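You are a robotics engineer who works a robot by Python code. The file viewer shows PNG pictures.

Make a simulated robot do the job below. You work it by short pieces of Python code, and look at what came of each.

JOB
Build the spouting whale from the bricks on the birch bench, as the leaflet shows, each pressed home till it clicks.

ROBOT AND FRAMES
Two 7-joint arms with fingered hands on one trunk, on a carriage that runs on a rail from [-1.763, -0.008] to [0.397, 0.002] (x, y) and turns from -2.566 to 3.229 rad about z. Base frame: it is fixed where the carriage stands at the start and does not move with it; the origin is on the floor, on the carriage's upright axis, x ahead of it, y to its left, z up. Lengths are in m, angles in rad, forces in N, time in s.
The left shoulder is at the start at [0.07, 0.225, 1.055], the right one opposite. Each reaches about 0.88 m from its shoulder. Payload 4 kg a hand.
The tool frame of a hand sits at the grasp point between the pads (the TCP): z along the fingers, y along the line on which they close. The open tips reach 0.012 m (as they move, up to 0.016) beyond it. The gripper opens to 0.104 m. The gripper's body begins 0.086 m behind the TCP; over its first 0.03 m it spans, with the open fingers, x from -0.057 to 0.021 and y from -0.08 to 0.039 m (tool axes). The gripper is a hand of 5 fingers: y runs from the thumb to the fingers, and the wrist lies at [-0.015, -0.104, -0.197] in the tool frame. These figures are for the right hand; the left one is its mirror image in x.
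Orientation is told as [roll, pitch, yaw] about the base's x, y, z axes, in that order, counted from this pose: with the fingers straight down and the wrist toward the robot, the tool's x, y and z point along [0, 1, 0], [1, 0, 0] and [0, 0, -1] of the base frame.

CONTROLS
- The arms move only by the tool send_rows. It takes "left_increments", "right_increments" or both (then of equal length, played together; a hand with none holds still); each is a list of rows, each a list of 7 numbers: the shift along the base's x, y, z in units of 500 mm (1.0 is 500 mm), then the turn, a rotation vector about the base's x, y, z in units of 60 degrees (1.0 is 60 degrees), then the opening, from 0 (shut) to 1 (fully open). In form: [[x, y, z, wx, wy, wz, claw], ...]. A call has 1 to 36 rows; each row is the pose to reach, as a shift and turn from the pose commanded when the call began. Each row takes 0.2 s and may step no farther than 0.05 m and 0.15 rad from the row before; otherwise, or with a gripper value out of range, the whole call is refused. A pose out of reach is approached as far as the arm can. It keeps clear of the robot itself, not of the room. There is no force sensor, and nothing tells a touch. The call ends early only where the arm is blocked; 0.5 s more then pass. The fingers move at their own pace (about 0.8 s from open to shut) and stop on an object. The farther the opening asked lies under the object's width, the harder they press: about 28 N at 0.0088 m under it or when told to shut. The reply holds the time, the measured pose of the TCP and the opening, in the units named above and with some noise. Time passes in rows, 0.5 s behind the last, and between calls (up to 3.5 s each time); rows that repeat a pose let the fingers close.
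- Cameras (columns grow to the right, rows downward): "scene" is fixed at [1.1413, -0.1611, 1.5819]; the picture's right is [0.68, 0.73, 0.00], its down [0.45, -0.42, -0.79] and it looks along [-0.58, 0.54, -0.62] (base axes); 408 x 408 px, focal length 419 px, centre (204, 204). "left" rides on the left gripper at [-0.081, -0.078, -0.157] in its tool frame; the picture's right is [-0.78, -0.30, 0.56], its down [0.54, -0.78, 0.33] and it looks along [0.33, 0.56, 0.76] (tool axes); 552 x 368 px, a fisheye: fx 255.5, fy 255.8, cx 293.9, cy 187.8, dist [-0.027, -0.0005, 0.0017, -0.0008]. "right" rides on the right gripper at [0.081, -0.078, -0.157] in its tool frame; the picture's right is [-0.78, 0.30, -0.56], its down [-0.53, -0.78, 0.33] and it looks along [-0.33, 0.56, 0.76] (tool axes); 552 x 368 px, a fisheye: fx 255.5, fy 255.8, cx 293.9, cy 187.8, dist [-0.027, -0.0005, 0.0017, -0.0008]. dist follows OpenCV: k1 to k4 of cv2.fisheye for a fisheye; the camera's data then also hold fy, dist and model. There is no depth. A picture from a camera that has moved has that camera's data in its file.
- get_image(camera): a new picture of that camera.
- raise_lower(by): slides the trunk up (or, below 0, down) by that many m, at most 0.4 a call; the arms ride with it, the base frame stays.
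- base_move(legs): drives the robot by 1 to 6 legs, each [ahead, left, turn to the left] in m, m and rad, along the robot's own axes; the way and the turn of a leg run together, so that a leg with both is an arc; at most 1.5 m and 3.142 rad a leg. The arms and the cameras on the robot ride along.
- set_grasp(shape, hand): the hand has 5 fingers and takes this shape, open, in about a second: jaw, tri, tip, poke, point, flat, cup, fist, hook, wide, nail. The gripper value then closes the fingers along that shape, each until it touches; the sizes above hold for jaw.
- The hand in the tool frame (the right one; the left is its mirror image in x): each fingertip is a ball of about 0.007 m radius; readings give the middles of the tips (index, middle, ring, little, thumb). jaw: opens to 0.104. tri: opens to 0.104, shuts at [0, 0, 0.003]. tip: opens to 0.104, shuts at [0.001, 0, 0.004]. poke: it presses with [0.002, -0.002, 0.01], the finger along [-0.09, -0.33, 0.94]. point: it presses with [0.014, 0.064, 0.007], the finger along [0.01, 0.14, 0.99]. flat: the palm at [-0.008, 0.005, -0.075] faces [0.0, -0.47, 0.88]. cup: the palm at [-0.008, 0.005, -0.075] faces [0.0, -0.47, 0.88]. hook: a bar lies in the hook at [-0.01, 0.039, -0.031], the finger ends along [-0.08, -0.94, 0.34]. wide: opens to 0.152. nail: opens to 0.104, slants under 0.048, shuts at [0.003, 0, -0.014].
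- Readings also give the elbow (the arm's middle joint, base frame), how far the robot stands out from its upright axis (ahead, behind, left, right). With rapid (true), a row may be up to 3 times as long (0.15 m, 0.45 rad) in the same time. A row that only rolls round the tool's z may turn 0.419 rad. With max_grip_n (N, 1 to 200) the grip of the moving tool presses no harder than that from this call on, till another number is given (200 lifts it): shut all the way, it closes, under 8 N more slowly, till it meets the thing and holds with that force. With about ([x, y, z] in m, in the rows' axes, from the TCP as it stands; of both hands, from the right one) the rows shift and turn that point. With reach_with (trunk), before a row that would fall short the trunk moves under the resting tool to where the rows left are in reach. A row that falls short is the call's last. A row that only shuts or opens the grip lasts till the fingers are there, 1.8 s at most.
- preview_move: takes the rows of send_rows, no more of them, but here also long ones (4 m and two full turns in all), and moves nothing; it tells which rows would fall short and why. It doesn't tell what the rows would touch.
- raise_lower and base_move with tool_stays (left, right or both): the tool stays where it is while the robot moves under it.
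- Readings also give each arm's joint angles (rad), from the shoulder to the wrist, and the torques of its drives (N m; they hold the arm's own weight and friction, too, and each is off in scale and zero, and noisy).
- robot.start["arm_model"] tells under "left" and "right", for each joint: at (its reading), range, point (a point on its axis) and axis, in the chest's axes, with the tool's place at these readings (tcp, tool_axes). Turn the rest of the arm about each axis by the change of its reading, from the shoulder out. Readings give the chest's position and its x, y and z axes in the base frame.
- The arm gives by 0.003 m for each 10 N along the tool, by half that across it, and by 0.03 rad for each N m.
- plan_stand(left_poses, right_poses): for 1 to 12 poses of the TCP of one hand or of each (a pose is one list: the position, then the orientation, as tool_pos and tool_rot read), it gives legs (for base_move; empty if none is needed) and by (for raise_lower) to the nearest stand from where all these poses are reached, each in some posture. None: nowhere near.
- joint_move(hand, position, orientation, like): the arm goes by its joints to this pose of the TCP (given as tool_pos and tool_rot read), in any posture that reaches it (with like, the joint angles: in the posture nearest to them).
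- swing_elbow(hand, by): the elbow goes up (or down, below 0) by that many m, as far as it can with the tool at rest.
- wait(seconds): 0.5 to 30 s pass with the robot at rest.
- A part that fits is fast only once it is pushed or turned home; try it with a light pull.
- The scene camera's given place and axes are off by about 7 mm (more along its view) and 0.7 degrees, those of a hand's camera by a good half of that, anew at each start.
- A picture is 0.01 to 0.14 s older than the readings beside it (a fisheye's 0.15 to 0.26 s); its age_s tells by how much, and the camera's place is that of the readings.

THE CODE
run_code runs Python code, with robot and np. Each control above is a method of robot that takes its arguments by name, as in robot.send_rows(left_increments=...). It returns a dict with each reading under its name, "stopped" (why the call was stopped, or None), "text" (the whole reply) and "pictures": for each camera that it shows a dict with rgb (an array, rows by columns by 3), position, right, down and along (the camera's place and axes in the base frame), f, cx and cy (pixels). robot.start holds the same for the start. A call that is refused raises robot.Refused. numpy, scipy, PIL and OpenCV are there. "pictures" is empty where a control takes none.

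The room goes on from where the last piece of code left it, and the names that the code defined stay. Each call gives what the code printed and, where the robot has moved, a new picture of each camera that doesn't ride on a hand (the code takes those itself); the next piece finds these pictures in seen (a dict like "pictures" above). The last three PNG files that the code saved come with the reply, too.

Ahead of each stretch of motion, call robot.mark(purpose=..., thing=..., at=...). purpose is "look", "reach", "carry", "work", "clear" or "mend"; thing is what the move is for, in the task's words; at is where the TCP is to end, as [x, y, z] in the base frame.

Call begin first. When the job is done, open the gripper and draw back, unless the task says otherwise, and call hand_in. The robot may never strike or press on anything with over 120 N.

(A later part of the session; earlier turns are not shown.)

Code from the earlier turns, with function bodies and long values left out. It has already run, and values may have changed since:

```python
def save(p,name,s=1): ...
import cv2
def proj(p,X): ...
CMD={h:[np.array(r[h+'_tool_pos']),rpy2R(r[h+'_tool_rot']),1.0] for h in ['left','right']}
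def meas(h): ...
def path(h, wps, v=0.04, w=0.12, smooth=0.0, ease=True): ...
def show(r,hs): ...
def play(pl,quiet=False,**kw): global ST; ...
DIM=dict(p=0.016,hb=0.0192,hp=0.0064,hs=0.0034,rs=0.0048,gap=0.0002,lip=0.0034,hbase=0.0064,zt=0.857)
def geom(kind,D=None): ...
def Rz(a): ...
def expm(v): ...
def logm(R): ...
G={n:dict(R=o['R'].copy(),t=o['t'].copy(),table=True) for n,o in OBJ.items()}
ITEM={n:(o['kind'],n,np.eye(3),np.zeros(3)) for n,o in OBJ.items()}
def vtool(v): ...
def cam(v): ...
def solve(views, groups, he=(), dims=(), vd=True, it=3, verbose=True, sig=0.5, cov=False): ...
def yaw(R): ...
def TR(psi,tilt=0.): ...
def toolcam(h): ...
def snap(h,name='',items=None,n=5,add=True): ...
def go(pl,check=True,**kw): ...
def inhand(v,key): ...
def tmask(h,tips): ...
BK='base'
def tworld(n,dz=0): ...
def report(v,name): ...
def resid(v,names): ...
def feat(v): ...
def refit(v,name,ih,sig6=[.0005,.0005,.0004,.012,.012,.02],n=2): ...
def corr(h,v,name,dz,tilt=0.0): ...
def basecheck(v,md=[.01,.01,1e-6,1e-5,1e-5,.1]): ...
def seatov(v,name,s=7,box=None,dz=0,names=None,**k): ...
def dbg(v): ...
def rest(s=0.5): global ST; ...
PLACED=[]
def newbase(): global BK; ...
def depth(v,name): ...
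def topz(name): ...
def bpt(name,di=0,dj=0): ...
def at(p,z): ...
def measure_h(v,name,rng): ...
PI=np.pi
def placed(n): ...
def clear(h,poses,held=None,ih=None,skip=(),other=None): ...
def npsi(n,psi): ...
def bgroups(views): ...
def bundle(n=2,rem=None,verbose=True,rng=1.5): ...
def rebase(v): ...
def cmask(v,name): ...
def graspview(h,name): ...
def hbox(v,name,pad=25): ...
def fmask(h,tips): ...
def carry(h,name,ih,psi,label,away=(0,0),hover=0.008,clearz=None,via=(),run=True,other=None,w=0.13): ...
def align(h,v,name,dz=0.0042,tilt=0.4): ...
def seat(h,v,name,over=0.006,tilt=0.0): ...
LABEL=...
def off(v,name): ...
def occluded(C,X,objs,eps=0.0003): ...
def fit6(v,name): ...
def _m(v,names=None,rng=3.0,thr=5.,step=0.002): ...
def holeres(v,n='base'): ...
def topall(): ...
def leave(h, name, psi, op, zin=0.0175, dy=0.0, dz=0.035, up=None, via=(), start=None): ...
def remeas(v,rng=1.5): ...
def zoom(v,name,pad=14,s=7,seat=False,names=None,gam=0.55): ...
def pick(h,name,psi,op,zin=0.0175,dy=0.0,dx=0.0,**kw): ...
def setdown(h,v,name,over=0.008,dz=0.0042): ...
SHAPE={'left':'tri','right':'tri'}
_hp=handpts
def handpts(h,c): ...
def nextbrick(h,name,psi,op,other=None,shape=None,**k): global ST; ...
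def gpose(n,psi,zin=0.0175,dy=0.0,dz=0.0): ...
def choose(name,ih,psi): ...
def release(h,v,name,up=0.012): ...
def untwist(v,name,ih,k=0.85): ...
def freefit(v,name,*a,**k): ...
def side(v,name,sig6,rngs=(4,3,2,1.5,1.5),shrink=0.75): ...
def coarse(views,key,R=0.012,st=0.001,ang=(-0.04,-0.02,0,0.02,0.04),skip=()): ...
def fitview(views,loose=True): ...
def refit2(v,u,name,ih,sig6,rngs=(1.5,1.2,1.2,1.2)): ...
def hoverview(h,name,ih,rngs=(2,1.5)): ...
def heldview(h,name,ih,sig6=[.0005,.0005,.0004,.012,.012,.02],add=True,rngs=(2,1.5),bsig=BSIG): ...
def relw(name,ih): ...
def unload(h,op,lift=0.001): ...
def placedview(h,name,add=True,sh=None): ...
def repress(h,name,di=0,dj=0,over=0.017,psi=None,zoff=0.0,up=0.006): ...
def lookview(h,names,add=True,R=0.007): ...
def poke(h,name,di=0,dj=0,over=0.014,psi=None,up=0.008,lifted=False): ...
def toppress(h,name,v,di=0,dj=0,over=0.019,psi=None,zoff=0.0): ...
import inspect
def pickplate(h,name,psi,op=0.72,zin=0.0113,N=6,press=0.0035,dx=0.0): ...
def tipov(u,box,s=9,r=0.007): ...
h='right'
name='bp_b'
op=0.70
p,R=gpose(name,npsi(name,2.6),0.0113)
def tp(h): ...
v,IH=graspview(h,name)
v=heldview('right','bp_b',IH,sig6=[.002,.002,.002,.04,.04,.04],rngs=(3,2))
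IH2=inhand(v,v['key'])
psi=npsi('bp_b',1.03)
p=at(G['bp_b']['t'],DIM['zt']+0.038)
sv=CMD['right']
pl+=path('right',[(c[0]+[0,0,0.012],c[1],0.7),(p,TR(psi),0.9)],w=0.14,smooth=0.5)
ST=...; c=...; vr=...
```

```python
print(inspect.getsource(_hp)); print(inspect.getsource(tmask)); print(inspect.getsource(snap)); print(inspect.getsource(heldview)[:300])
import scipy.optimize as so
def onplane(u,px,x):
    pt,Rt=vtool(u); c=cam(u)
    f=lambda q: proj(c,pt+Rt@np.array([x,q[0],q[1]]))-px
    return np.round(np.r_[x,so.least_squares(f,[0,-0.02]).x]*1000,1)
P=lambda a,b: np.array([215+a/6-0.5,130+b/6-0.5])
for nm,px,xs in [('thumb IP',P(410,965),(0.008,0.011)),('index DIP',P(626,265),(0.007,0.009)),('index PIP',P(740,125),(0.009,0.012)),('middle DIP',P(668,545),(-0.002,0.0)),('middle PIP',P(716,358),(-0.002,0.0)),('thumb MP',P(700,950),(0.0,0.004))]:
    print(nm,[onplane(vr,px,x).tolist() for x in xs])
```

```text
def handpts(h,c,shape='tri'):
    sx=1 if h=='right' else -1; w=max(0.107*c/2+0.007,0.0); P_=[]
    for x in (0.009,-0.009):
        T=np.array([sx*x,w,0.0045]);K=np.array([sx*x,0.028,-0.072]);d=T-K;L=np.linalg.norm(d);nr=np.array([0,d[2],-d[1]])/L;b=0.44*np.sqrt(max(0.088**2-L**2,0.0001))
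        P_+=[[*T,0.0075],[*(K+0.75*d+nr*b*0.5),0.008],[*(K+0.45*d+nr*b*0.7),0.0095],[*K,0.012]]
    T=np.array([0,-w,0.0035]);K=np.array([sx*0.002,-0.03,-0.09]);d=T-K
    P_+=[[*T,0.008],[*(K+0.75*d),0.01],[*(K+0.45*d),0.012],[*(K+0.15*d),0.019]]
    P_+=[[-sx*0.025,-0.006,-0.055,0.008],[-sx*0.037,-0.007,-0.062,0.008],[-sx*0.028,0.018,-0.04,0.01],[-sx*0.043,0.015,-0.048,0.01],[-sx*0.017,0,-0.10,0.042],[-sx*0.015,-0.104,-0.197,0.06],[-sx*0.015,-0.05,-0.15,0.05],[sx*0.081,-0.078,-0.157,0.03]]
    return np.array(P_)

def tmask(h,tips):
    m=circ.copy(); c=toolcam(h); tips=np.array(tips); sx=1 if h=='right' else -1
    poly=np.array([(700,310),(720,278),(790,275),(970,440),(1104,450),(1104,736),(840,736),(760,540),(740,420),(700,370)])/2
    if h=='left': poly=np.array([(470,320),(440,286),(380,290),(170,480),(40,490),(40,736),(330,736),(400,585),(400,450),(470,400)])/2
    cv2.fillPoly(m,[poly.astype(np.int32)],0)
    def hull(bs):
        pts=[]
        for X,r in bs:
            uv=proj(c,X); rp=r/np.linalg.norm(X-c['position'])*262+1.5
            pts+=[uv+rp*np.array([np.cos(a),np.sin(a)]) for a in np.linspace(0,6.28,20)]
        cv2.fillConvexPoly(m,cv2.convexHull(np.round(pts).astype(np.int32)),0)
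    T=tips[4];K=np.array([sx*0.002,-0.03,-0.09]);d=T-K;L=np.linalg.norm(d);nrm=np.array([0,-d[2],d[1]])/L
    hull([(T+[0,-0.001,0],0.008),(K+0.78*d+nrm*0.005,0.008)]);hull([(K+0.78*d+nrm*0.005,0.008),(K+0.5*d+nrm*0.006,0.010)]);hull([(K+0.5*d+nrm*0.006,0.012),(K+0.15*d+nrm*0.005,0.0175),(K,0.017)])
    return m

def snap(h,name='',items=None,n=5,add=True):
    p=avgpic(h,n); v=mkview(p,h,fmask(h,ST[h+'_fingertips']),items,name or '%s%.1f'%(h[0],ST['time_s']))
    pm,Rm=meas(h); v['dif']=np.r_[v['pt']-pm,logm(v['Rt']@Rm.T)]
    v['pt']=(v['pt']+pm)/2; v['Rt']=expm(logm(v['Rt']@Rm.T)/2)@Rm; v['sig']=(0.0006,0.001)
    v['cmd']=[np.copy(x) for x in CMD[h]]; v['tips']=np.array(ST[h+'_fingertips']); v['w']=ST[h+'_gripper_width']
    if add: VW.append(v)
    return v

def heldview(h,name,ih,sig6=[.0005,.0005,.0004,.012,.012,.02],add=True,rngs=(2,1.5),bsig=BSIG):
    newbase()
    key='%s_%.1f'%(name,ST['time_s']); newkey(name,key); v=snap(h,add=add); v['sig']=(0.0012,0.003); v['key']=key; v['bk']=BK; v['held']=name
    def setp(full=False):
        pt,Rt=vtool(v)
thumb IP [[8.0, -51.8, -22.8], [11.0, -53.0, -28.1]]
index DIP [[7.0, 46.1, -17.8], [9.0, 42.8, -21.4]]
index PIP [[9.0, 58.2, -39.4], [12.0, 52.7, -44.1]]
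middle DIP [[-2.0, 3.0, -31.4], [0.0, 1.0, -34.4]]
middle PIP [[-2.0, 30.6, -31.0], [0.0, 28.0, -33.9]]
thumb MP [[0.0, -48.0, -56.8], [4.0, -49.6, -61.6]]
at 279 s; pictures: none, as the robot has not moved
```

```python
_handpts_tri=handpts; _fmask0=fmask; _tmask0=tmask
def handpts(h,c):
    H=_handpts_tri(h,c)
    if SHAPE[h]=='nail' and c<0.47:
        sx=1 if h=='right' else -1; w=0.104*c/2+0.008
        H[0]=[sx*0.001,w,-0.014,0.0075];H[1]=[sx*0.001,w+0.015,-0.021,0.0085];H[2]=[sx*0.003,w+0.024,-0.043,0.0105]
        H[8]=[sx*0.002,-w,-0.015,0.008];H[9]=[sx*0.002,-w-0.021,-0.026,0.0105];H[10]=[sx*0.002,-0.049,-0.06,0.014]
    return H
def nailmask(h,tips):
    m=_tmask0(h,np.array(tips)*0+[0,-0.045,-0.06]); c=toolcam(h); tips=np.array(tips); sx=1 if h=='right' else -1
    def hull(bs):
        pts=[]
        for X,r in bs:
            uv=proj(c,X); rp=r/np.linalg.norm(X-c['position'])*262+1.5
            pts+=[uv+rp*np.array([np.cos(a),np.sin(a)]) for a in np.linspace(0,6.28,20)]
        cv2.fillConvexPoly(m,cv2.convexHull(np.round(pts).astype(np.int32)),0)
    T=tips[4]; J=T+[0,-0.021,-0.011]; K=np.array([sx*0.002,-0.046,-0.062])
    hull([(T,0.008),(J,0.0105)]); hull([(J,0.0105),(K,0.015)])
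    T=tips[0]; J=T+[0,0.015,-0.007]; K=T+[sx*0.003,0.024,-0.029]
    hull([(T,0.0072),(J,0.008)]); hull([(J,0.008),(K,0.0105)]); hull([(K,0.0105),(np.array([sx*0.009,0.028,-0.072]),0.012)])
    hull([(np.array([-sx*0.01,0.003,-0.033]),0.009),(np.array([-sx*0.01,0.031,-0.034]),0.01),(np.array([-sx*0.01,0.03,-0.07]),0.011),(tips[1],0.008)])
    return m
def isnail(h,tips): return SHAPE[h]=='nail' and np.array(tips)[0][2]<-0.006
def fmask(h,tips): return nailmask(h,tips) if isnail(h,tips) else _fmask0(h,tips)
def tmask(h,tips): return nailmask(h,tips) if isnail(h,tips) else _tmask0(h,tips)
def npose(h,name,psi,z):
    R=TR(npsi(name,psi)); sx=1 if h=='right' else -1
    return at(G[ITEM[name][1]]['t']-R@np.array([sx*0.001,-0.0005,0]),DIM['zt']+z),R
h='right'; name='bp_b'; op=0.42
p,R=npose(h,name,1.03,-0.0082)
pl=path(h,[(p+[0,0,0.012],R,op,0.02),(p,R,op,0.006)],smooth=0.5)+[(p,R,op)]
clear(h,pl)
go({h:pl}); tp(h); print(ST[h+'_joint torques'])
u=snap(h,add=False); a=tipov(u,[215,130,365,320],s=6); m=cv2.resize(u['mask'][130:320,215:365],None,fx=6,fy=6,interpolation=cv2.INTER_NEAREST); a[m==0]=(a[m==0]*0.8).astype(np.uint8); save(a,'a.png')
```

```text
right 6 rows, clearance mm: [('table', np.float64(-1.7), 4), ('bp_b', np.float64(4.0), 4), ('b24c', np.float64(88.1), 4), ('s24c', np.float64(88.4), 5)] other 237
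right t 280.5 pos [0.7161 0.4216 0.8521] err mm [ 2.2 -1.5  1.2] rot err mrad [ 2. -3. -0.] w 0.044 q [ 0.58  1.2  -1.38  2.08  0.16 -1.23  1.86] elb [0.92 0.17 1.2 ]
  t 280.5 w 0.0440 [[0.3, 29.4, -14.2], [-9.6, -3.0, -46.8], [1.9, -30.4, -15.1]] z 0.8521
[6.14, 9.09, 3.27, 2.42, -0.24, -0.12, 0.03]
at 281 s; pictures: scene, a.png
```

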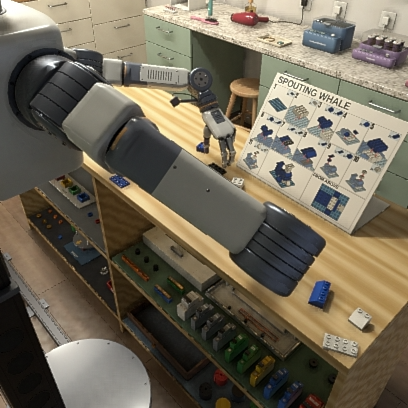

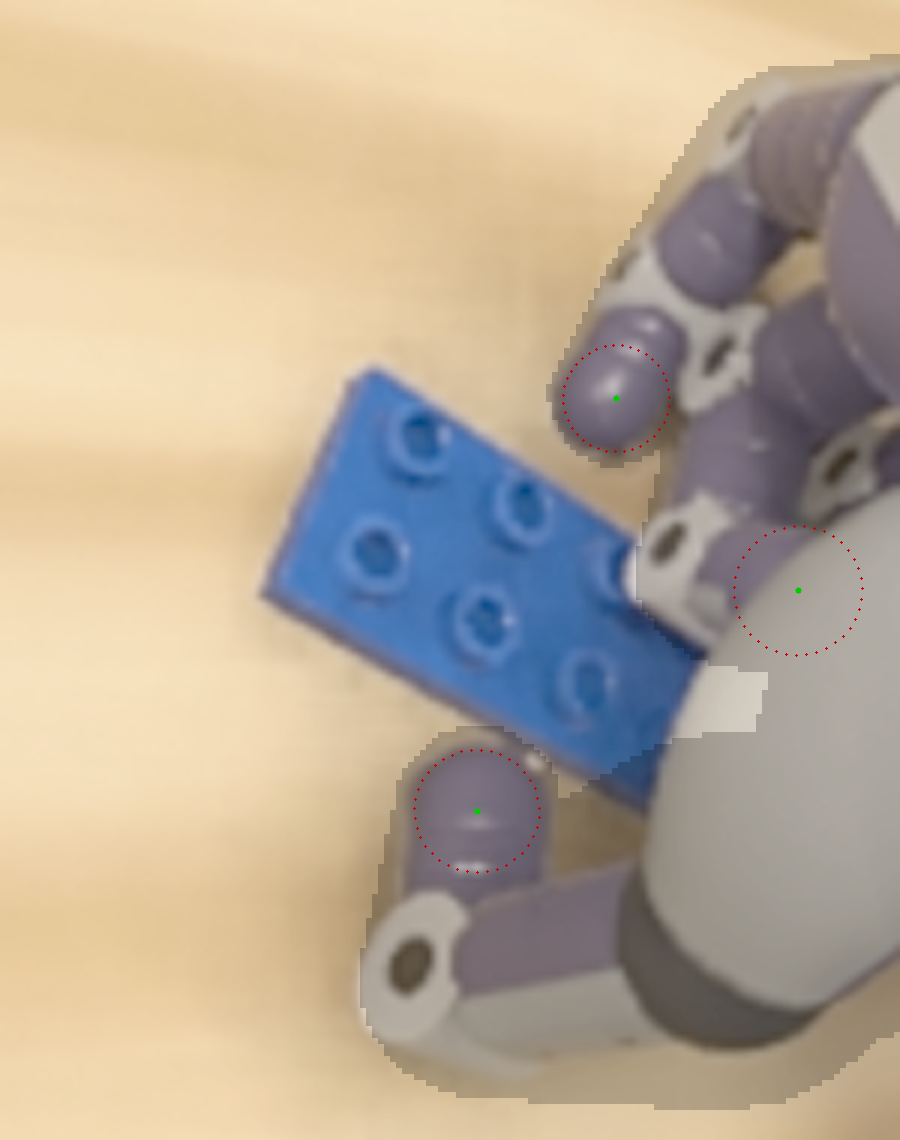

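```python
c=CMD[h]; p=c[0]-[0,0,0.0015]
play({h:[(p,c[1],op),(p,c[1],0.0),(p,c[1],0.0)]},max_grip_n=5); tp(h); print(ST[h+'_joint torques']); rest(); tp(h)
v,IH=graspview(h,name); dbg(v); save(zoom(v,name),'a.png')
```

```text
right t 281.6 pos [0.7175 0.4233 0.8518] err mm [3.6 0.2 2.4] rot err mrad [ 4. -2. -0.] w 0.0343 q [ 0.57  1.2  -1.38  2.08  0.15 -1.22  1.86] elb [0.92 0.17 1.2 ]
  t 281.6 w 0.0343 [[2.0, 20.0, -15.4], [-9.6, -3.0, -46.8], [1.9, -26.4, -15.9]] z 0.8518
[5.36, 9.4, 2.22, 2.62, 0.52, -0.05, -0.13]
  t 282.1 w 0.0293 [[3.1, 15.9, -14.0], [-9.6, -3.0, -46.8], [1.8, -28.7, -14.4]] z 0.8534
bp_b moved [ 1.1 -2.3  0. ] [ 2. -2. 19.] inhand [ 1.4 -4.5 -6.8] view d [-0.2  0.2 -0.4 -0.8  0.4 -0. ] tips [[3.0, 16.0, -14.0], [-10.0, -3.0, -47.0], [2.0, -29.0, -14.0]]
   torques [4.97, 9.13, 1.72, 3.25, 0.6, -0.02, -0.15] vis-cmd [3.5 1.  3. ] [ 4. -1.  1.]
at 282 s; pictures: scene, a.png
```

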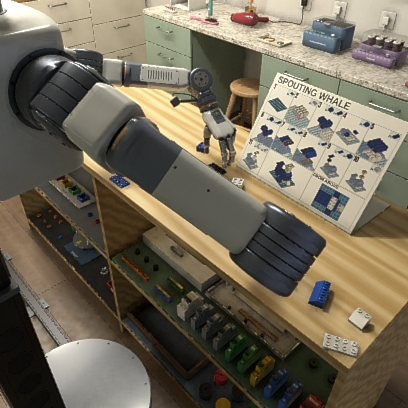

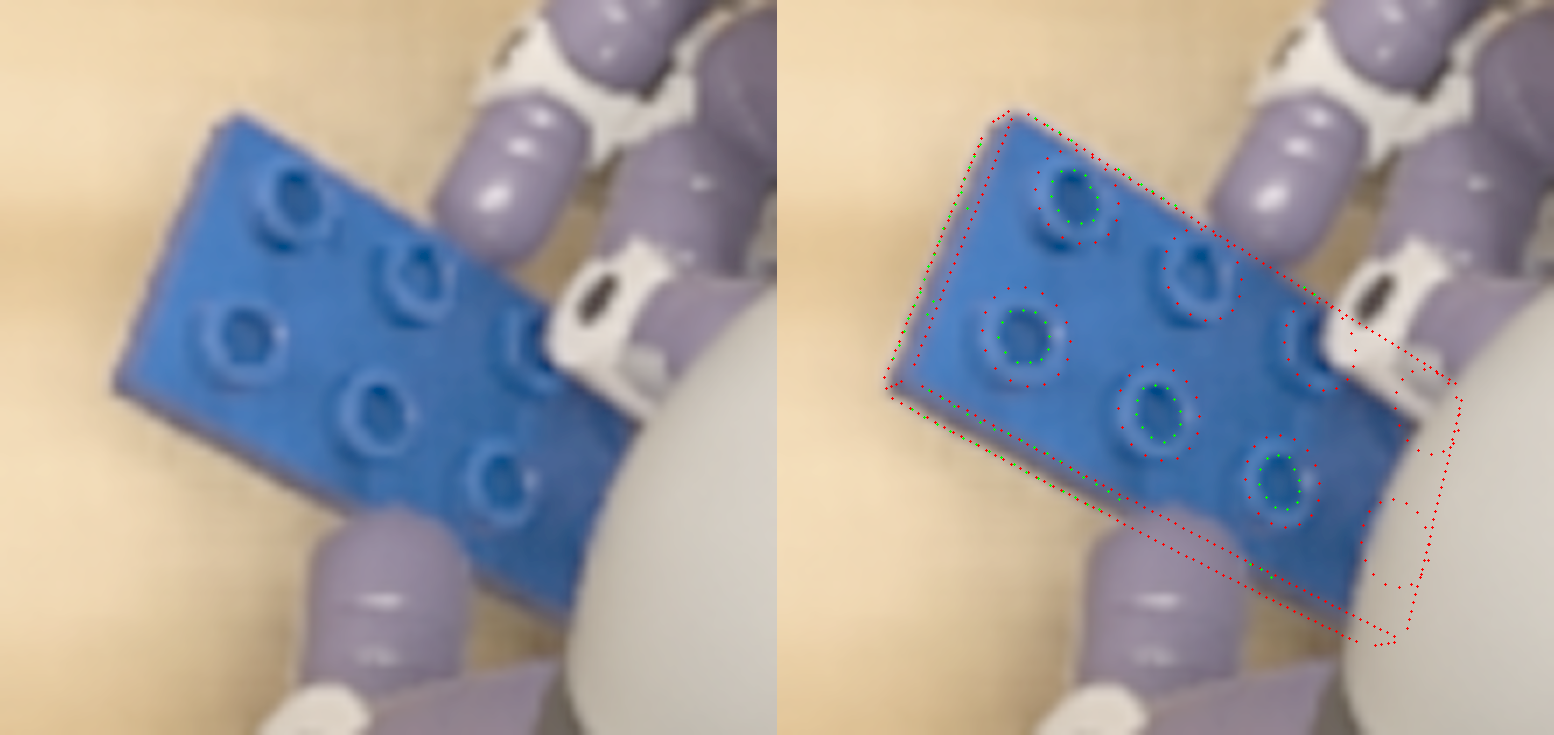

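```python
robot.mark(purpose="carry",thing=LABEL['bp_b'],at=list(tworld('bp_b')[1]+[0,0,-0.007]))
c=CMD['right']; play({'right':[(c[0]+[0,0,d],c[1],0.0) for d in (0.005,0.012,0.02)]}); tp(h); rest(); tp(h)
t=np.array(ST['right_fingertips']); IH=(np.array([IH[0][0],(t[0][1]+t[4][1])/2+0.001,IH[0][2]]),IH[1])
v=heldview('right','bp_b',IH,sig6=[.003,.003,.002,.1,.1,.1],rngs=(4,3,2)); IH2=inhand(v,v['key']); print(np.round(IH2[0]*1000,1),np.round(logm(IH2[1]@IH[1].T)*1000),np.round(v['sd']*1000,1)); save(zoom(v,'bp_b'),'a.png'); dbg(v)
```

```text
right t 283.1 pos [0.7165 0.4214 0.8691] err mm [ 2.6 -1.7 -0.3] rot err mrad [-2.  0.  2.] w 0.0275 q [ 0.59  1.23 -1.37  2.13  0.19 -1.25  1.84] elb [0.92 0.17 1.21]
  t 283.1 w 0.0275 [[3.2, 17.3, -14.2], [-8.9, -2.9, -55.9], [2.6, -26.3, -14.8]] z 0.8691
  t 283.6 w 0.0274 [[3.2, 17.3, -14.2], [-8.5, -2.7, -57.2], [2.6, -26.3, -14.8]] z 0.8689
   base moved [0.4 0. ] 0 13 holes mean [0.   0.16] rms 0.28 | held 5 holes mean [-0.36 -0.17] rms 0.46
[ 1.2 -3.4 -5.1] [-22. -49.   6.] [ 1.3  1.1  1.2 24.5 38.  20.4]
   torques [7.92, 10.05, 4.63, 2.91, -0.63, -0.38, 0.03] vis-cmd [ 2.7 -1.2  0.1] [-5. -0.  3.]
at 284 s; pictures: scene, a.png
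```

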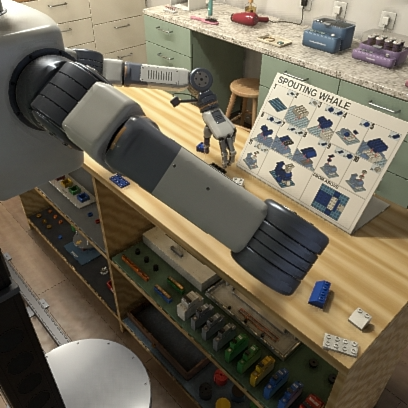

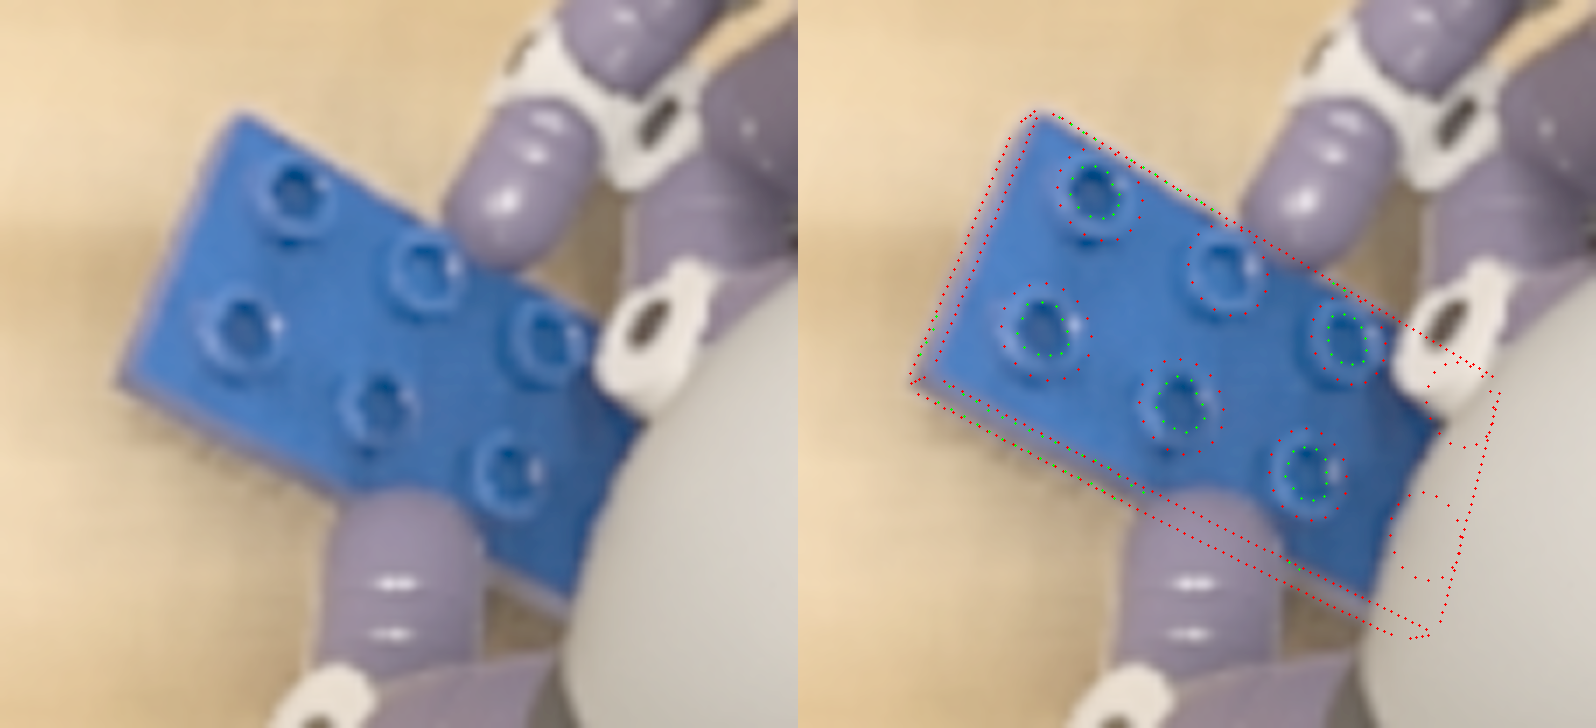

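```python
rebase(v)
IH=(np.array([1.2,-3.6,-5.8])/1000, expm(0.5*logm(IH2[1]@IH[1].T))@IH[1])
v=carry('right','bp_b',IH,-0.12,LABEL['bp_b'],hover=0.0095,clearz=0.064)
if v: tp(h); save(zoom(v,'bp_b',pad=30,s=5,names=PLACED+['bp_b','base']),'a.png')
```

```text
right 14 rows, clearance mm: [('b24b', np.float64(5.1), 12), ('b24c', np.float64(5.1), 12), ('s24a', np.float64(5.1), 13), ('b22a', np.float64(16.8), 12)] other 46
NOT RUN: right hand would fall short: row 12, 13, 14 (row 12: joint 6, 7 at its end (1 is at the shoulder); short by 0.004 m and 0.035 rad; another posture of the arm reaches the last pose; with reach_with the robot looks for a place from which the rows are in reach)
right fingertips at the last pose, as now bent (base frame): [[0.535, 0.471, 0.921], [0.513, 0.461, 0.964], [0.508, 0.445, 0.97], [0.507, 0.433, 0.975], [0.492, 0.476, 0.923]]
at 284 s; pictures: scene
```

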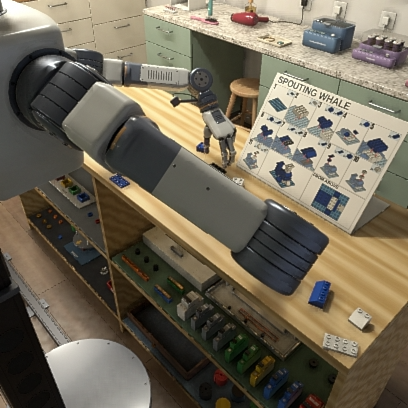

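```python
v=carry('right','bp_b',IH,3.02,LABEL['bp_b'],hover=0.0095,clearz=0.064)
if v: tp(h); save(zoom(v,'bp_b',pad=30,s=5,names=PLACED+['bp_b','base']),'a.png')
```

```text
right 20 rows, clearance mm: [('b24b', np.float64(5.1), 18), ('b24c', np.float64(5.1), 18), ('s24a', np.float64(5.1), 18), ('b22a', np.float64(12.7), 18)] other 90
right t 288.2 pos [0.5114 0.4742 0.9061] err mm [ 0.5  0.2 -1.4] rot err mrad [-2.  6. -1.] w 0.0274 q [ 1.13  0.89 -1.63  1.76  1.66 -0.71 -0.72] elb [0.85 0.3  1.22]
   base moved [-0.9 -0.9] 1 15 holes mean [ 0.06 -0.25] rms 0.37 | held 1 holes mean [0.32 0.01] rms 0.32
bp_b off i,j,z mm [0.08 1.42 8.5 ] rot mrad [-2.  2.  1.] sd [ 0.6  0.5  0.4 14.1 13.2 15.6] view d [-0.5 -0.4  0.4 -0.2  1.  -1.5] inhand [ 0.3 -4.2 -5.7]
   torques [13.66, 4.75, 6.14, 2.23, 0.39, 0.37, 0.05] vis-cmd [-1.3 -0.2 -0.9] [-4.  7. -2.]
  t 288.2 w 0.0274 [[3.2, 17.3, -14.2], [-8.5, -2.7, -57.2], [2.6, -26.3, -14.8]] z 0.9061
at 288 s; pictures: scene, a.png
```

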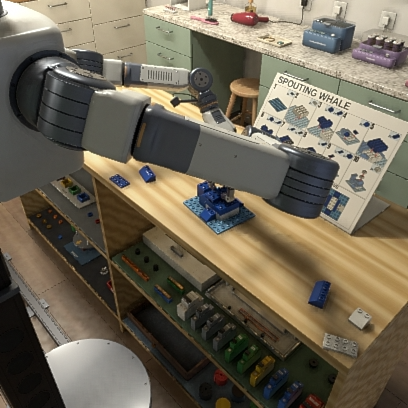

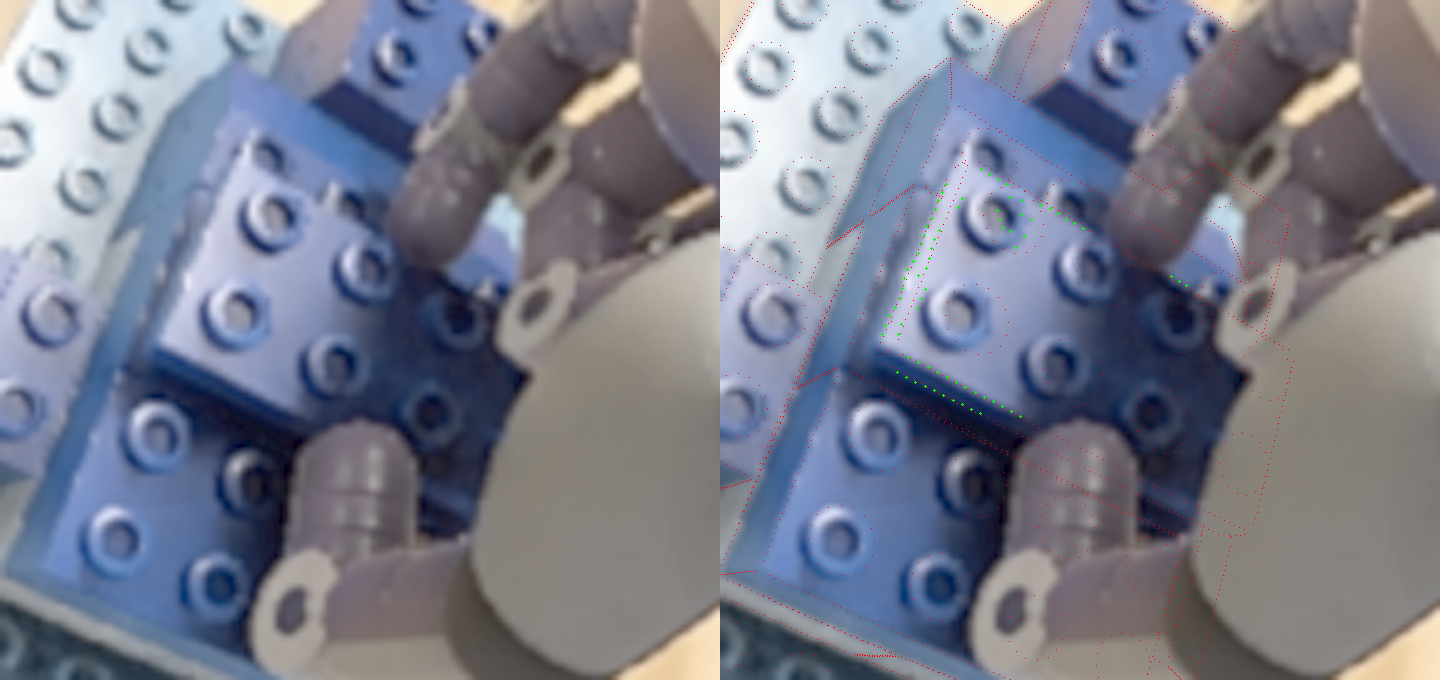

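```python
def pnp(v,name,px,s,box,sig=(0.004,0.15)):
    key=v['key']; c=cam(v); st=geom(ITEM[name][0])[3]+[0,0,DIM['hs']]; g=G[key]; uv=np.array(px)/s-0.5+box[:2]
    pr=proj(c,st@g['R'].T+g['t']); idx=[int(np.argmin(np.linalg.norm(pr-q,axis=1))) for q in uv]; print(idx)
    R0,t0=g['R'].copy(),g['t'].copy()
    f=lambda x: np.r_[((proj(c,st[idx]@(expm(x[3:])@R0).T+t0+x[:3])-uv)/0.4).ravel(),x[:3]/sig[0],x[3:]/sig[1]]
    r=so.least_squares(f,np.zeros(6)); print(np.round(r.x*1000,1),np.round(r.fun[:2*len(idx)]*0.4,1),np.round(np.sqrt(np.diag(np.linalg.inv(r.jac.T@r.jac)))*1000,1))
    g.update(R=expm(r.x[3:])@R0,t=t0+r.x[:3]); g.update(R0=g['R'].copy(),t0=g['t'].copy())
box=np.array(hbox(v,'bp_b',30)); print(box)
pnp(v,'bp_b',[(273,217),(366,268),(457,319),(236,314),(337,366),(433,414)],5,box)
for rng in (1.5,1.5):
    remeas(v,rng); v['sd']=solve([v],{v['key']:[.003,.003,.003,.1,.1,.1]},sig=.7,verbose=False)[v['key']]
report(v,'bp_b'); save(zoom(v,'bp_b',pad=10,s=7),'a.png')
u=side(v,'bp_b',[.003,.003,.003,.1,.1,.1],rngs=(2,1.5,1.5)); save(zoom(u,'bp_b',pad=12,s=11),'b.png')
```

```text
[225 163 369 299]
[1, 3, 5, 0, 2, 4]
[  0.8  -2.    0.4  64.7 -55.2  -5.2] [-0.2 -0.   0.2  0.2  0.  -0.2  0.1 -0.   0.  -0.  -0.2 -0. ] [ 0.8  0.9  1.3 24.2 26.7 12. ]
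bp_b off i,j,z mm [ 0.28 -0.15  8.69] rot mrad [ 53. -32. -11.] sd [ 1.   1.1  1.7 46.4 23.8 24.3] view d [-0.5 -0.4  0.4 -0.4  1.  -1.5] inhand [ 1.9 -4.4 -5.9]
bp_b off i,j,z mm [0.31 0.1  8.77] rot mrad [ 67. -29. -19.] sd [ 0.6  0.4  1.  37.3 20.1 22.3] view d [-0.4 -0.3  0.4 -0.5  1.2 -1. ] inhand [ 1.7 -4.4 -6. ]
at 288 s; pictures: a.png, b.png
```

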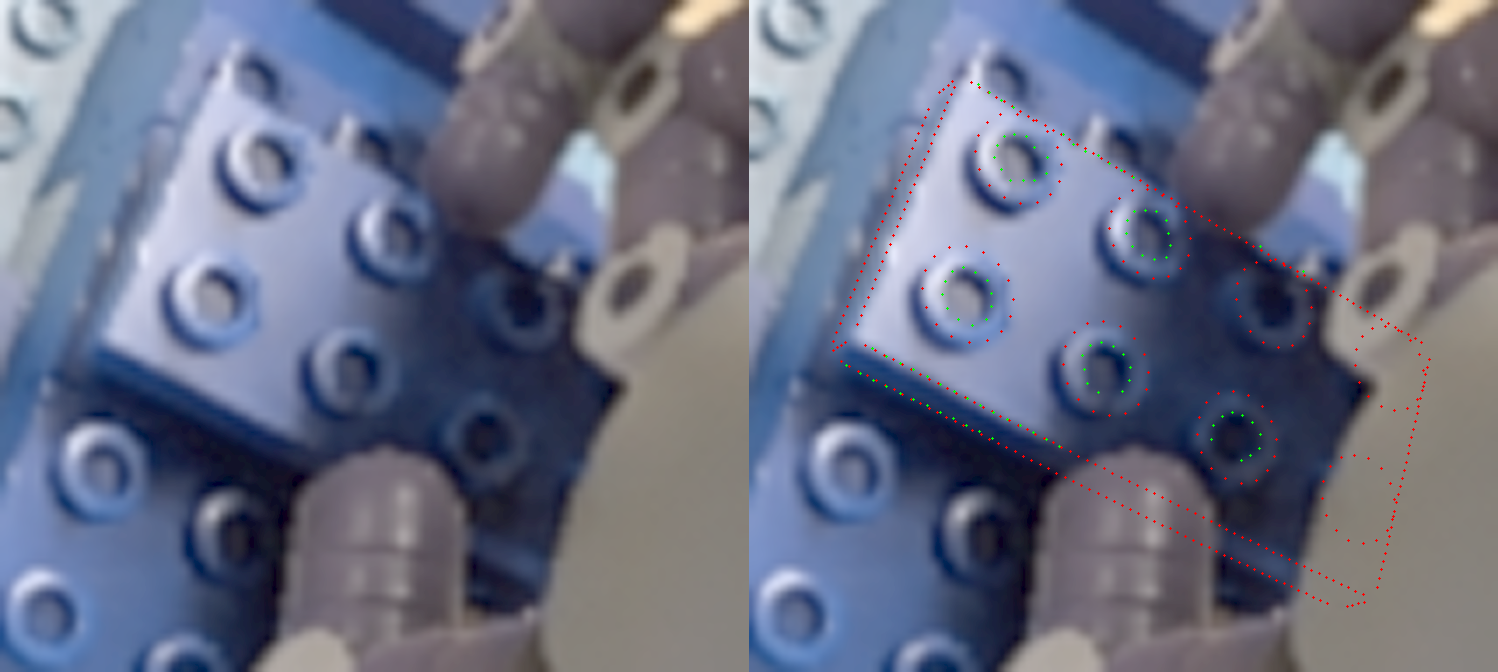

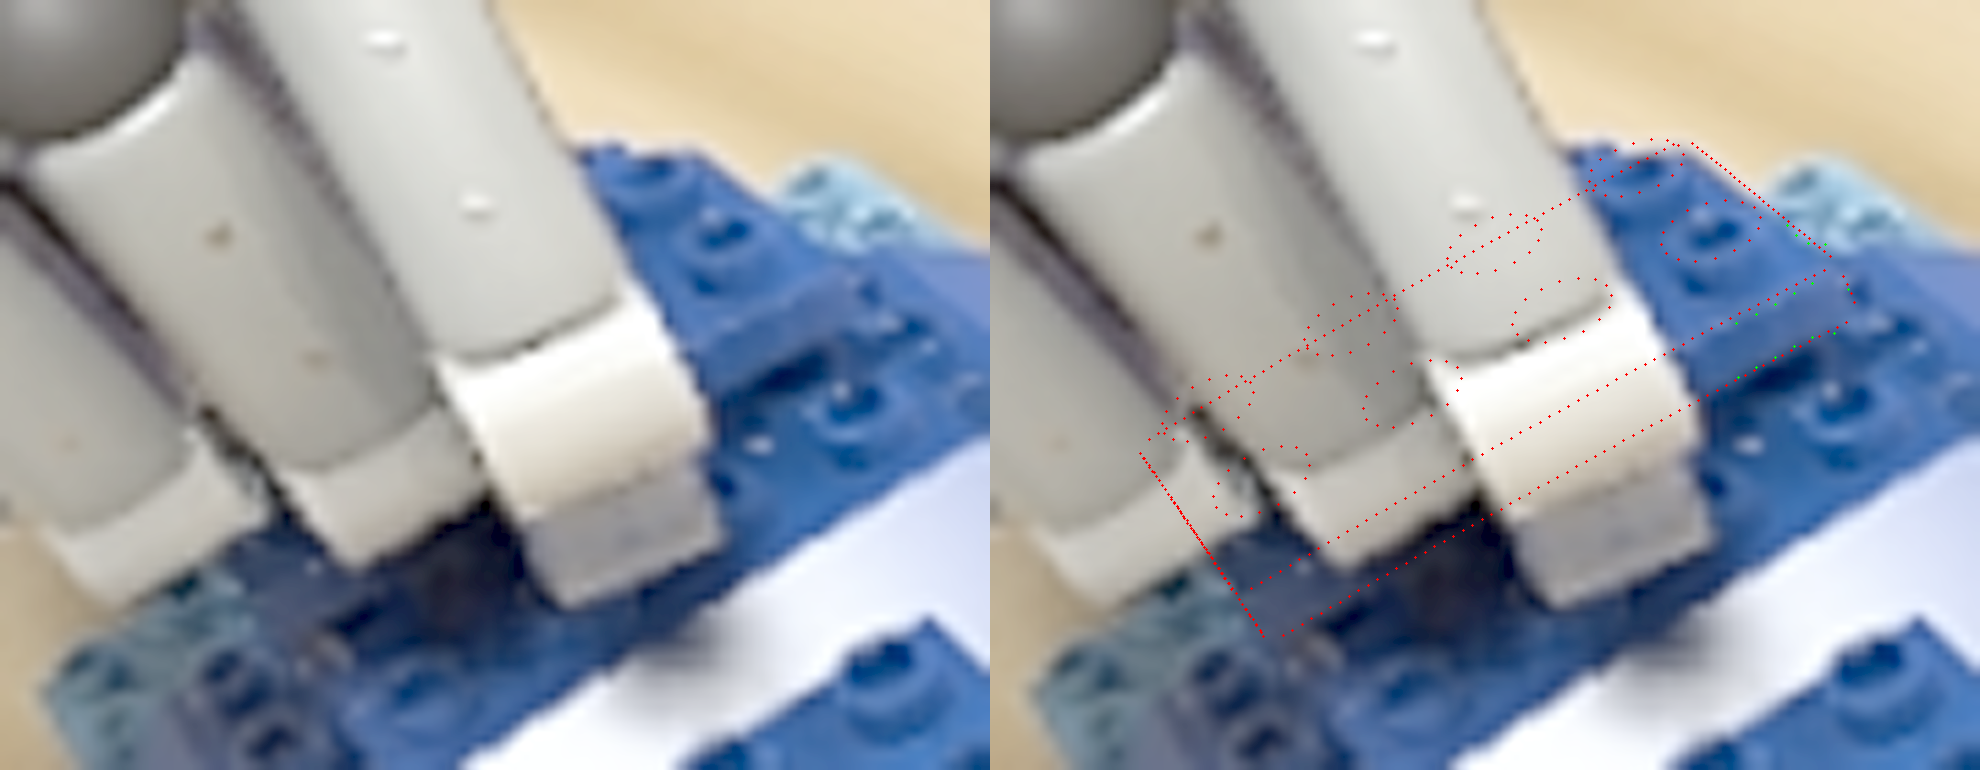

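```python
def level(v,name):
    g=G[v['key']]; pt,Rt=vtool(v); return Rt.T@(g['t']-pt),Rt.T@Rz(yaw(g['R']))
def lower(h,v,name,dz=0.0022,kyaw=1.0):
    ih=level(v,name); p,R=corr(h,v,name,dz,0.0); c=CMD[h]; R=expm(kyaw*logm(R@c[1].T))@c[1]
    robot.mark(purpose="carry",thing=LABEL[name],at=list(p))
    play({h:[(at(p,max(p[2]+0.004,(p[2]+c[0][2])/2)),R,0),(at(p,p[2]+0.002),R,0),(p,R,0)]},quiet=True); rest(); tp(h)
    u=heldview(h,name,ih,sig6=[.001,.001,.001,.04,.04,.03],rngs=(3,2)); report(u,name); dbg(u); return u
v=lower('right',v,'bp_b',dz=0.0018,kyaw=0.6)
u=side(v,'bp_b',[.002,.002,.002,.05,.05,.05],rngs=(2,1.5,1.5)); save(zoom(v,'bp_b',pad=14,s=7),'a.png'); save(zoom(u,'bp_b',pad=12,s=10,seat=True),'b.png')
```

```text
t 289.7 w 0.0274 [[3.2, 17.3, -14.2], [-8.5, -2.7, -57.2], [0.9, -25.1, -15.6]] z 0.9016
   base moved [-0.   0.4] 1 16 holes mean [ 0.04 -0.22] rms 0.42 | held 3 holes mean [-0.05 -0.  ] rms 0.22
bp_b off i,j,z mm [ 0.38 -0.1   3.66] rot mrad [  7. -14.  -7.] sd [ 0.6  0.7  0.8 29.9 19.4 18.7] view d [-0.6 -0.2 -0.6 -0.3  2.3 -0.8] inhand [ 1.8 -4.3 -5.9]
   torques [13.25, 4.99, 5.35, 1.16, 0.0, 0.32, -0.04] vis-cmd [0.6 0.5 1.9] [-1.  1.  2.]
bp_b off i,j,z mm [ 0.45 -0.1   3.79] rot mrad [  6. -16.  -7.] sd [ 0.6  0.4  0.8 25.9 20.9 17.4] view d [-0.9 -0.1 -0.6 -0.2  1.9 -0.4] inhand [ 1.8 -4.3 -6. ]
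at 290 s; pictures: scene, a.png, b.png
```

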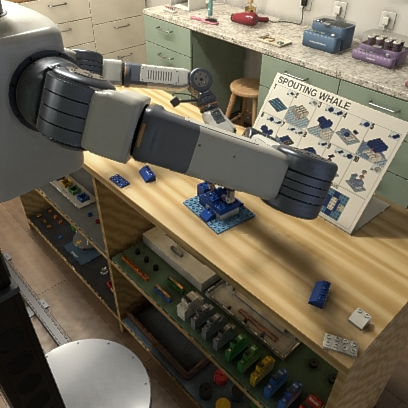

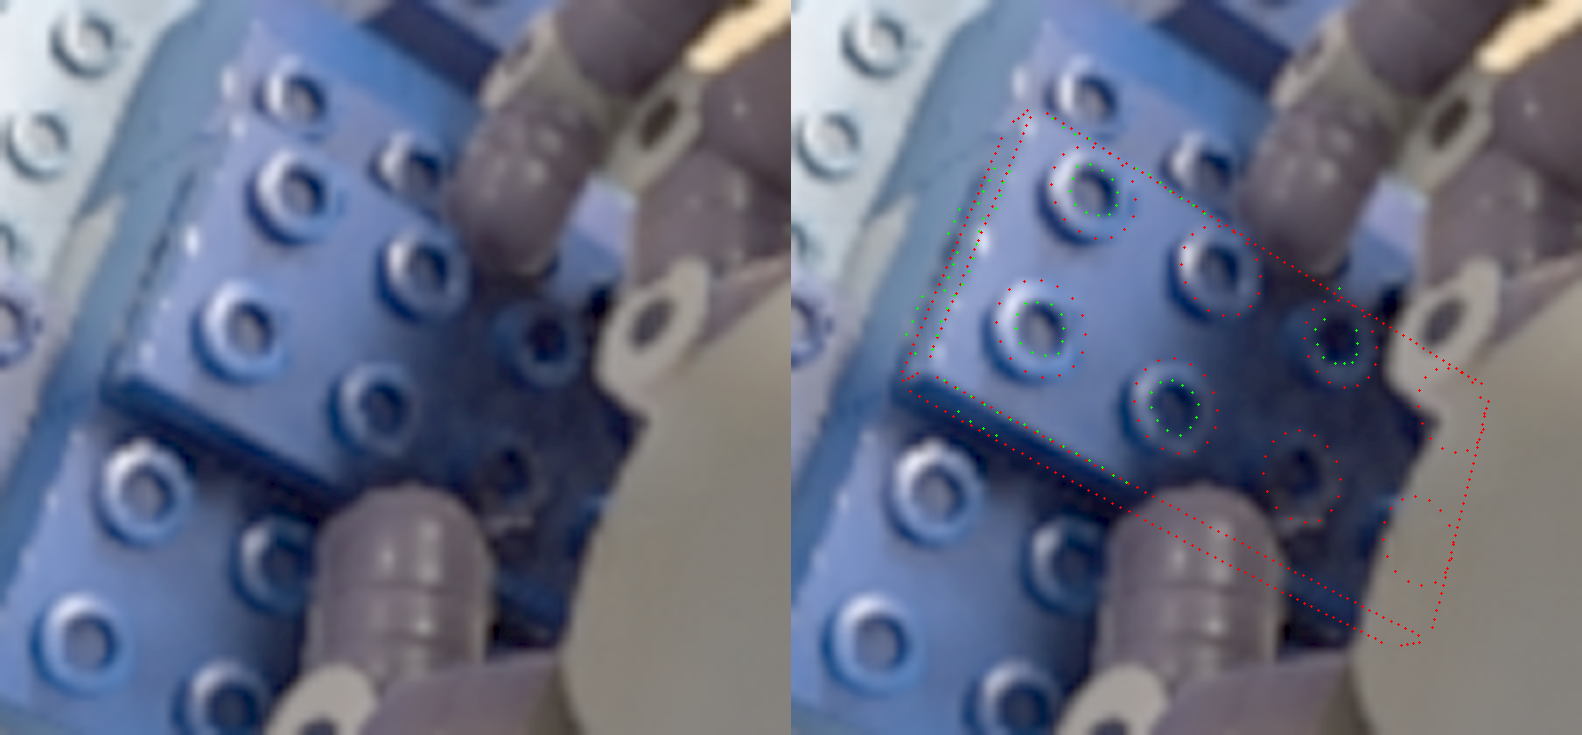

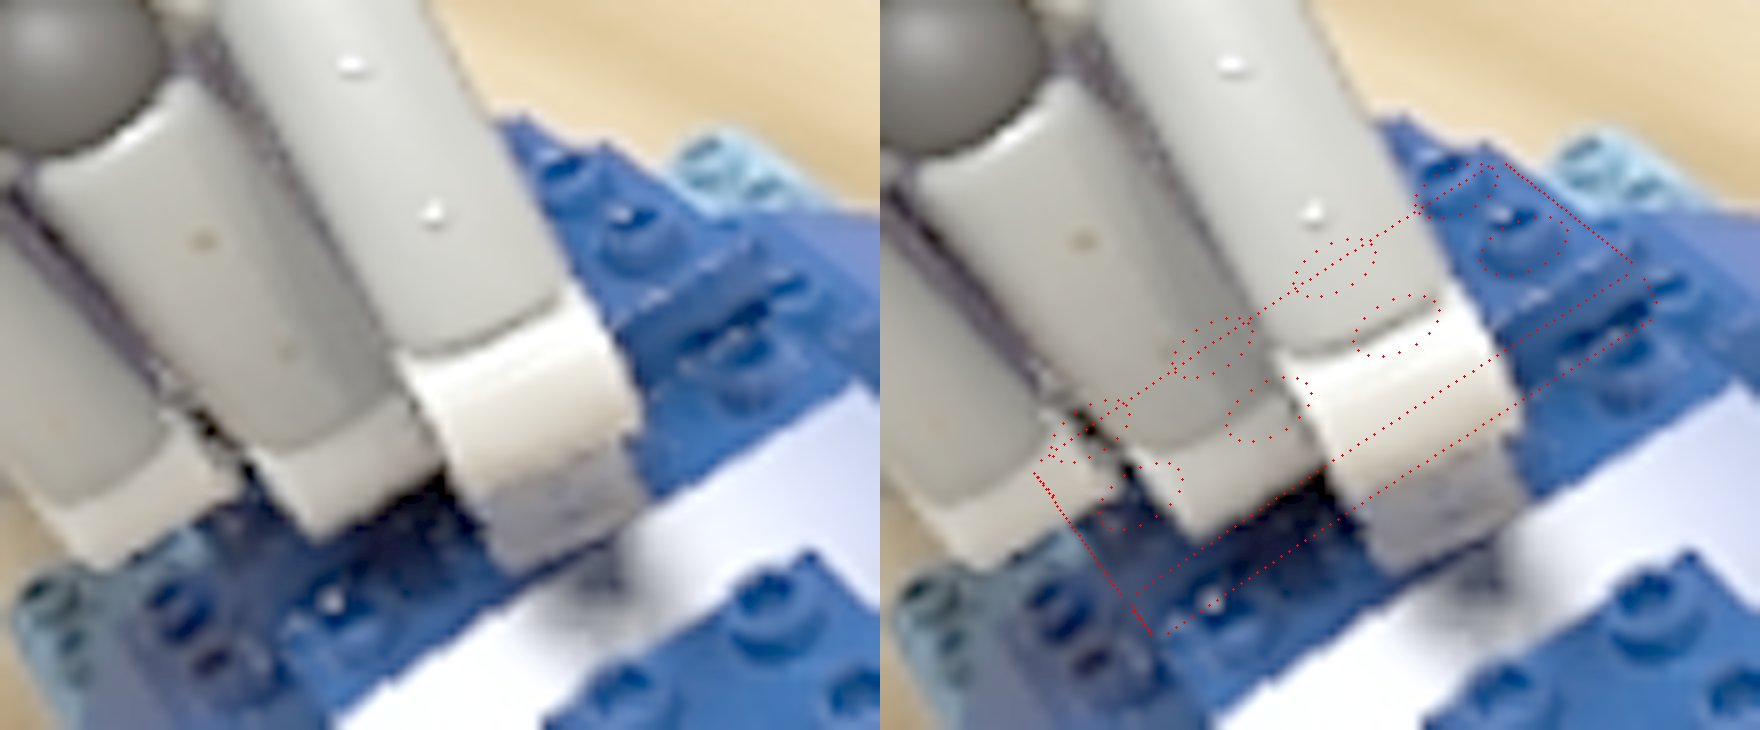

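```python
def nailoff(h,name,op=0.35,to='tri'):
    global ST
    c=CMD[h]; z0=max(meas(h)[0][2],c[0][2]); zu=topz(name)+0.0027+0.022; q=bpt(name)
    robot.mark(purpose="work",thing=LABEL[name],at=list(at(q,topz(name)+0.011)))
    pl=[(at(c[0],z0),c[1],op),(at(c[0],z0+0.006),c[1],op),(at(c[0],z0+0.018),c[1],op+0.03),(at((c[0]+q)/2,zu-0.004),c[1],op+0.06),(at(q,zu),c[1],op+0.06)]
    play({h:pl},quiet=True,max_grip_n=200)
    ST=robot.set_grasp(shape=to,hand=h); SHAPE[h]=to; CMD[h][2]=1.0; tp(h)
    u=placedview(h,name); dbg(u); return u
v=nailoff('right','bp_b'); save(zoom(v,'bp_b',pad=20,s=7),'a.png')
```

```text
t 292.1 w 0.0956 [[7.5, 55.7, 3.7], [-8.9, 57.0, 4.1], [1.7, -58.5, 2.2]] z 0.9383
   base moved [-0.2 -0.1] 2 10 holes mean [ 0.13 -0.13] rms 0.38
bp_b off i,j,z mm [-0.92  0.8   1.44] rot mrad [ 8.  1. -2.] sd [ 1.   1.2  2.  23.5 26.2 14.9] view d [-0.5  0.1  0.5  0.4  0.8 -1.1] inhand [-2.2  2.2 34. ]
   depth: centre 3.19 corners {(16, -32): 3.4, (-16, -32): 2.9, (16, 32): 3.4, (-16, 32): 3.0} sd [ 0.3 11.1 13.6]
   torques [13.4, 3.65, 6.37, 1.84, 0.45, 0.36, 0.03] vis-cmd [ 0.9 -0.6 -0. ] [-0. -1.  3.]
at 292 s; pictures: scene, a.png
```

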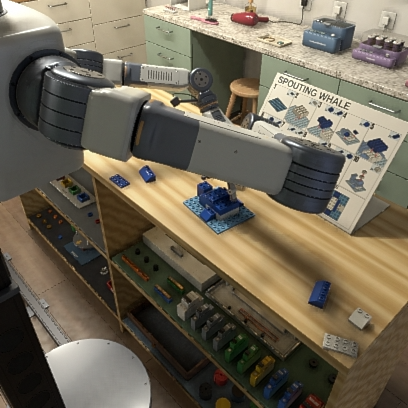

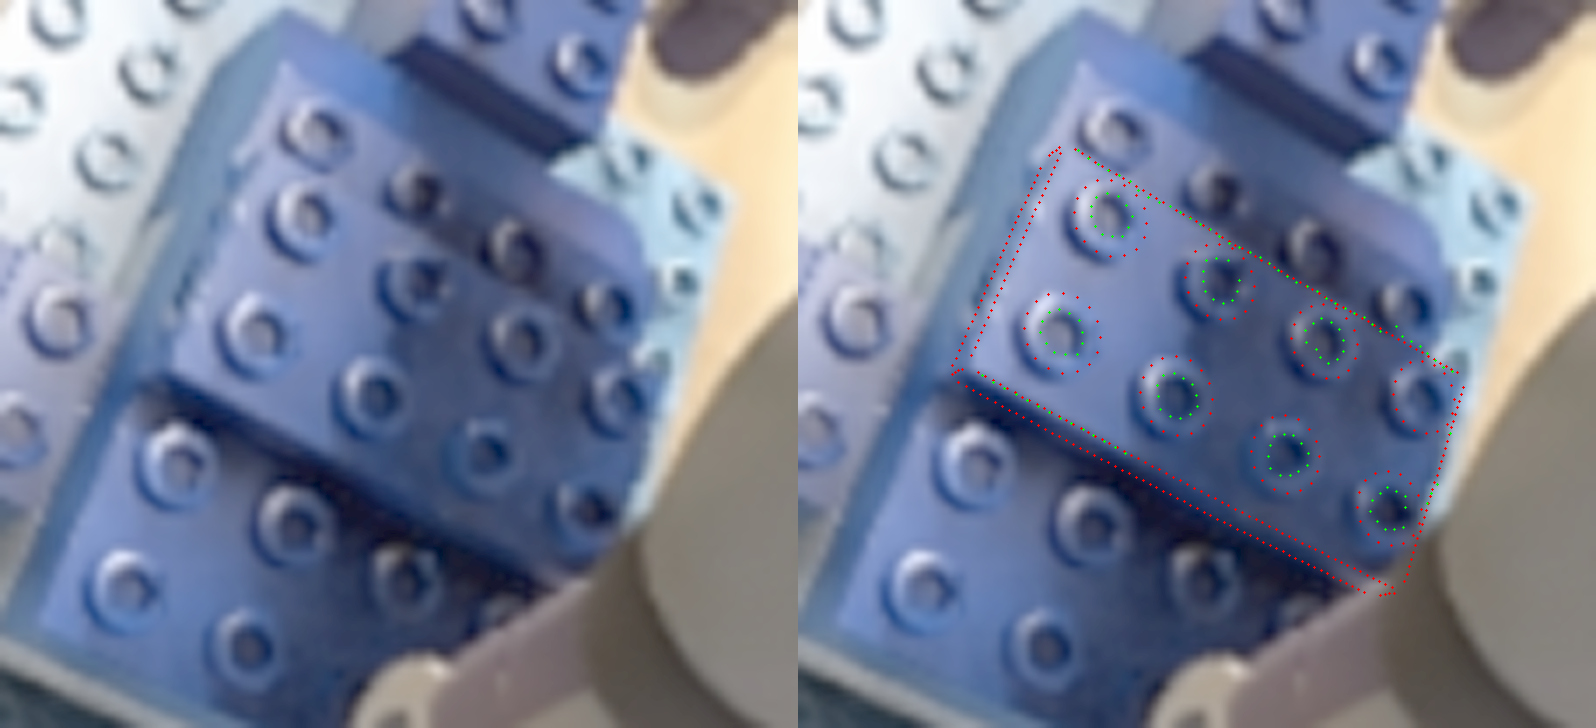

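```python
def closepress(h,name,di=0,dj=0,over=0.019,psi=None):
    c=CMD[h]; Rp=c[1] if psi is None else TR(psi); q=bpt(name,di,dj); zc=topz(name)+0.011
    robot.mark(purpose="work",thing=LABEL[name],at=list(at(q,zc)))
    zu=max(zc+0.013,c[0][2]-0.002)
    pl=path(h,[(at(q,zu),Rp,0.0)],w=0.14)+[(at(q,zu),Rp,0.0)]
    pl+=[(at(q,zc+d),Rp,0) for d in [0.007,0.001]+list(np.linspace(-0.005,-over,max(2,int(np.ceil(over/0.007)))))]
    play({h:pl},quiet=True); rest(); show(ST,[h]); print('   tips',np.round(np.array(ST[h+'_fingertips'])[[0,1,4]]*1000).tolist(),'force ~%.0f N'%((meas(h)[0][2]-CMD[h][0][2])/0.0003))
    u=placedview(h,name); dbg(u); return u
rebase(v)
v=closepress('right','bp_b',di=0.002,over=0.019,psi=yaw(G[BK]['R'])+PI)
save(zoom(v,'bp_b',pad=20,s=7,seat=True,names=PLACED+['bp_b']),'a.png')
u=side(v,'bp_b',[.002,.002,.003,.05,.05,.05],rngs=(2,1.5,1.5)); save(zoom(u,'bp_b',pad=12,s=10,seat=True),'b.png')
```

```text
right t 295.1 pos [0.5115 0.4743 0.9199] err mm [-3.5  2.4 13.2] rot err mrad [ 6. 17. -3.] w 0.0302 q [ 1.14  0.92 -1.62  1.79  1.67 -0.7  -0.75] elb [0.86 0.29 1.22]
   tips [[9.0, 20.0, 3.0], [-8.0, 18.0, 4.0], [0.0, -28.0, 3.0]] force ~44 N
   base moved [0.1 0.2] 0 16 holes mean [ 0.12 -0.25] rms 0.48
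bp_b off i,j,z mm [-1.12  0.68  1.28] rot mrad [2. 3. 4.] sd [ 1.2  1.3  2.1 39.7 27.5 25. ] view d [-0.7 -0.9  0.2 -0.2  1.6 -0. ] inhand [-0.3 -1.1 14.4]
   depth: centre 3.26 corners {(16, -32): 3.2, (-16, -32): 2.7, (16, 32): 3.8, (-16, 32): 3.3} sd [ 0.5 13.8 15.3]
   torques [5.46, 6.79, -1.37, -2.47, -1.64, -1.64, -0.46] vis-cmd [-3.8  1.  12.9] [ 6. 18. -2.]
bp_b off i,j,z mm [-0.29 -0.15  2.63] rot mrad [ -9. -10.   8.] sd [ 0.7  0.4  1.  29.3 24.2 17.6] view d [-0.9 -1.1  0.1 -0.1  1.3 -0.5] inhand [ 0.5 -1.9 13. ]
at 296 s; pictures: scene, a.png, b.png
```

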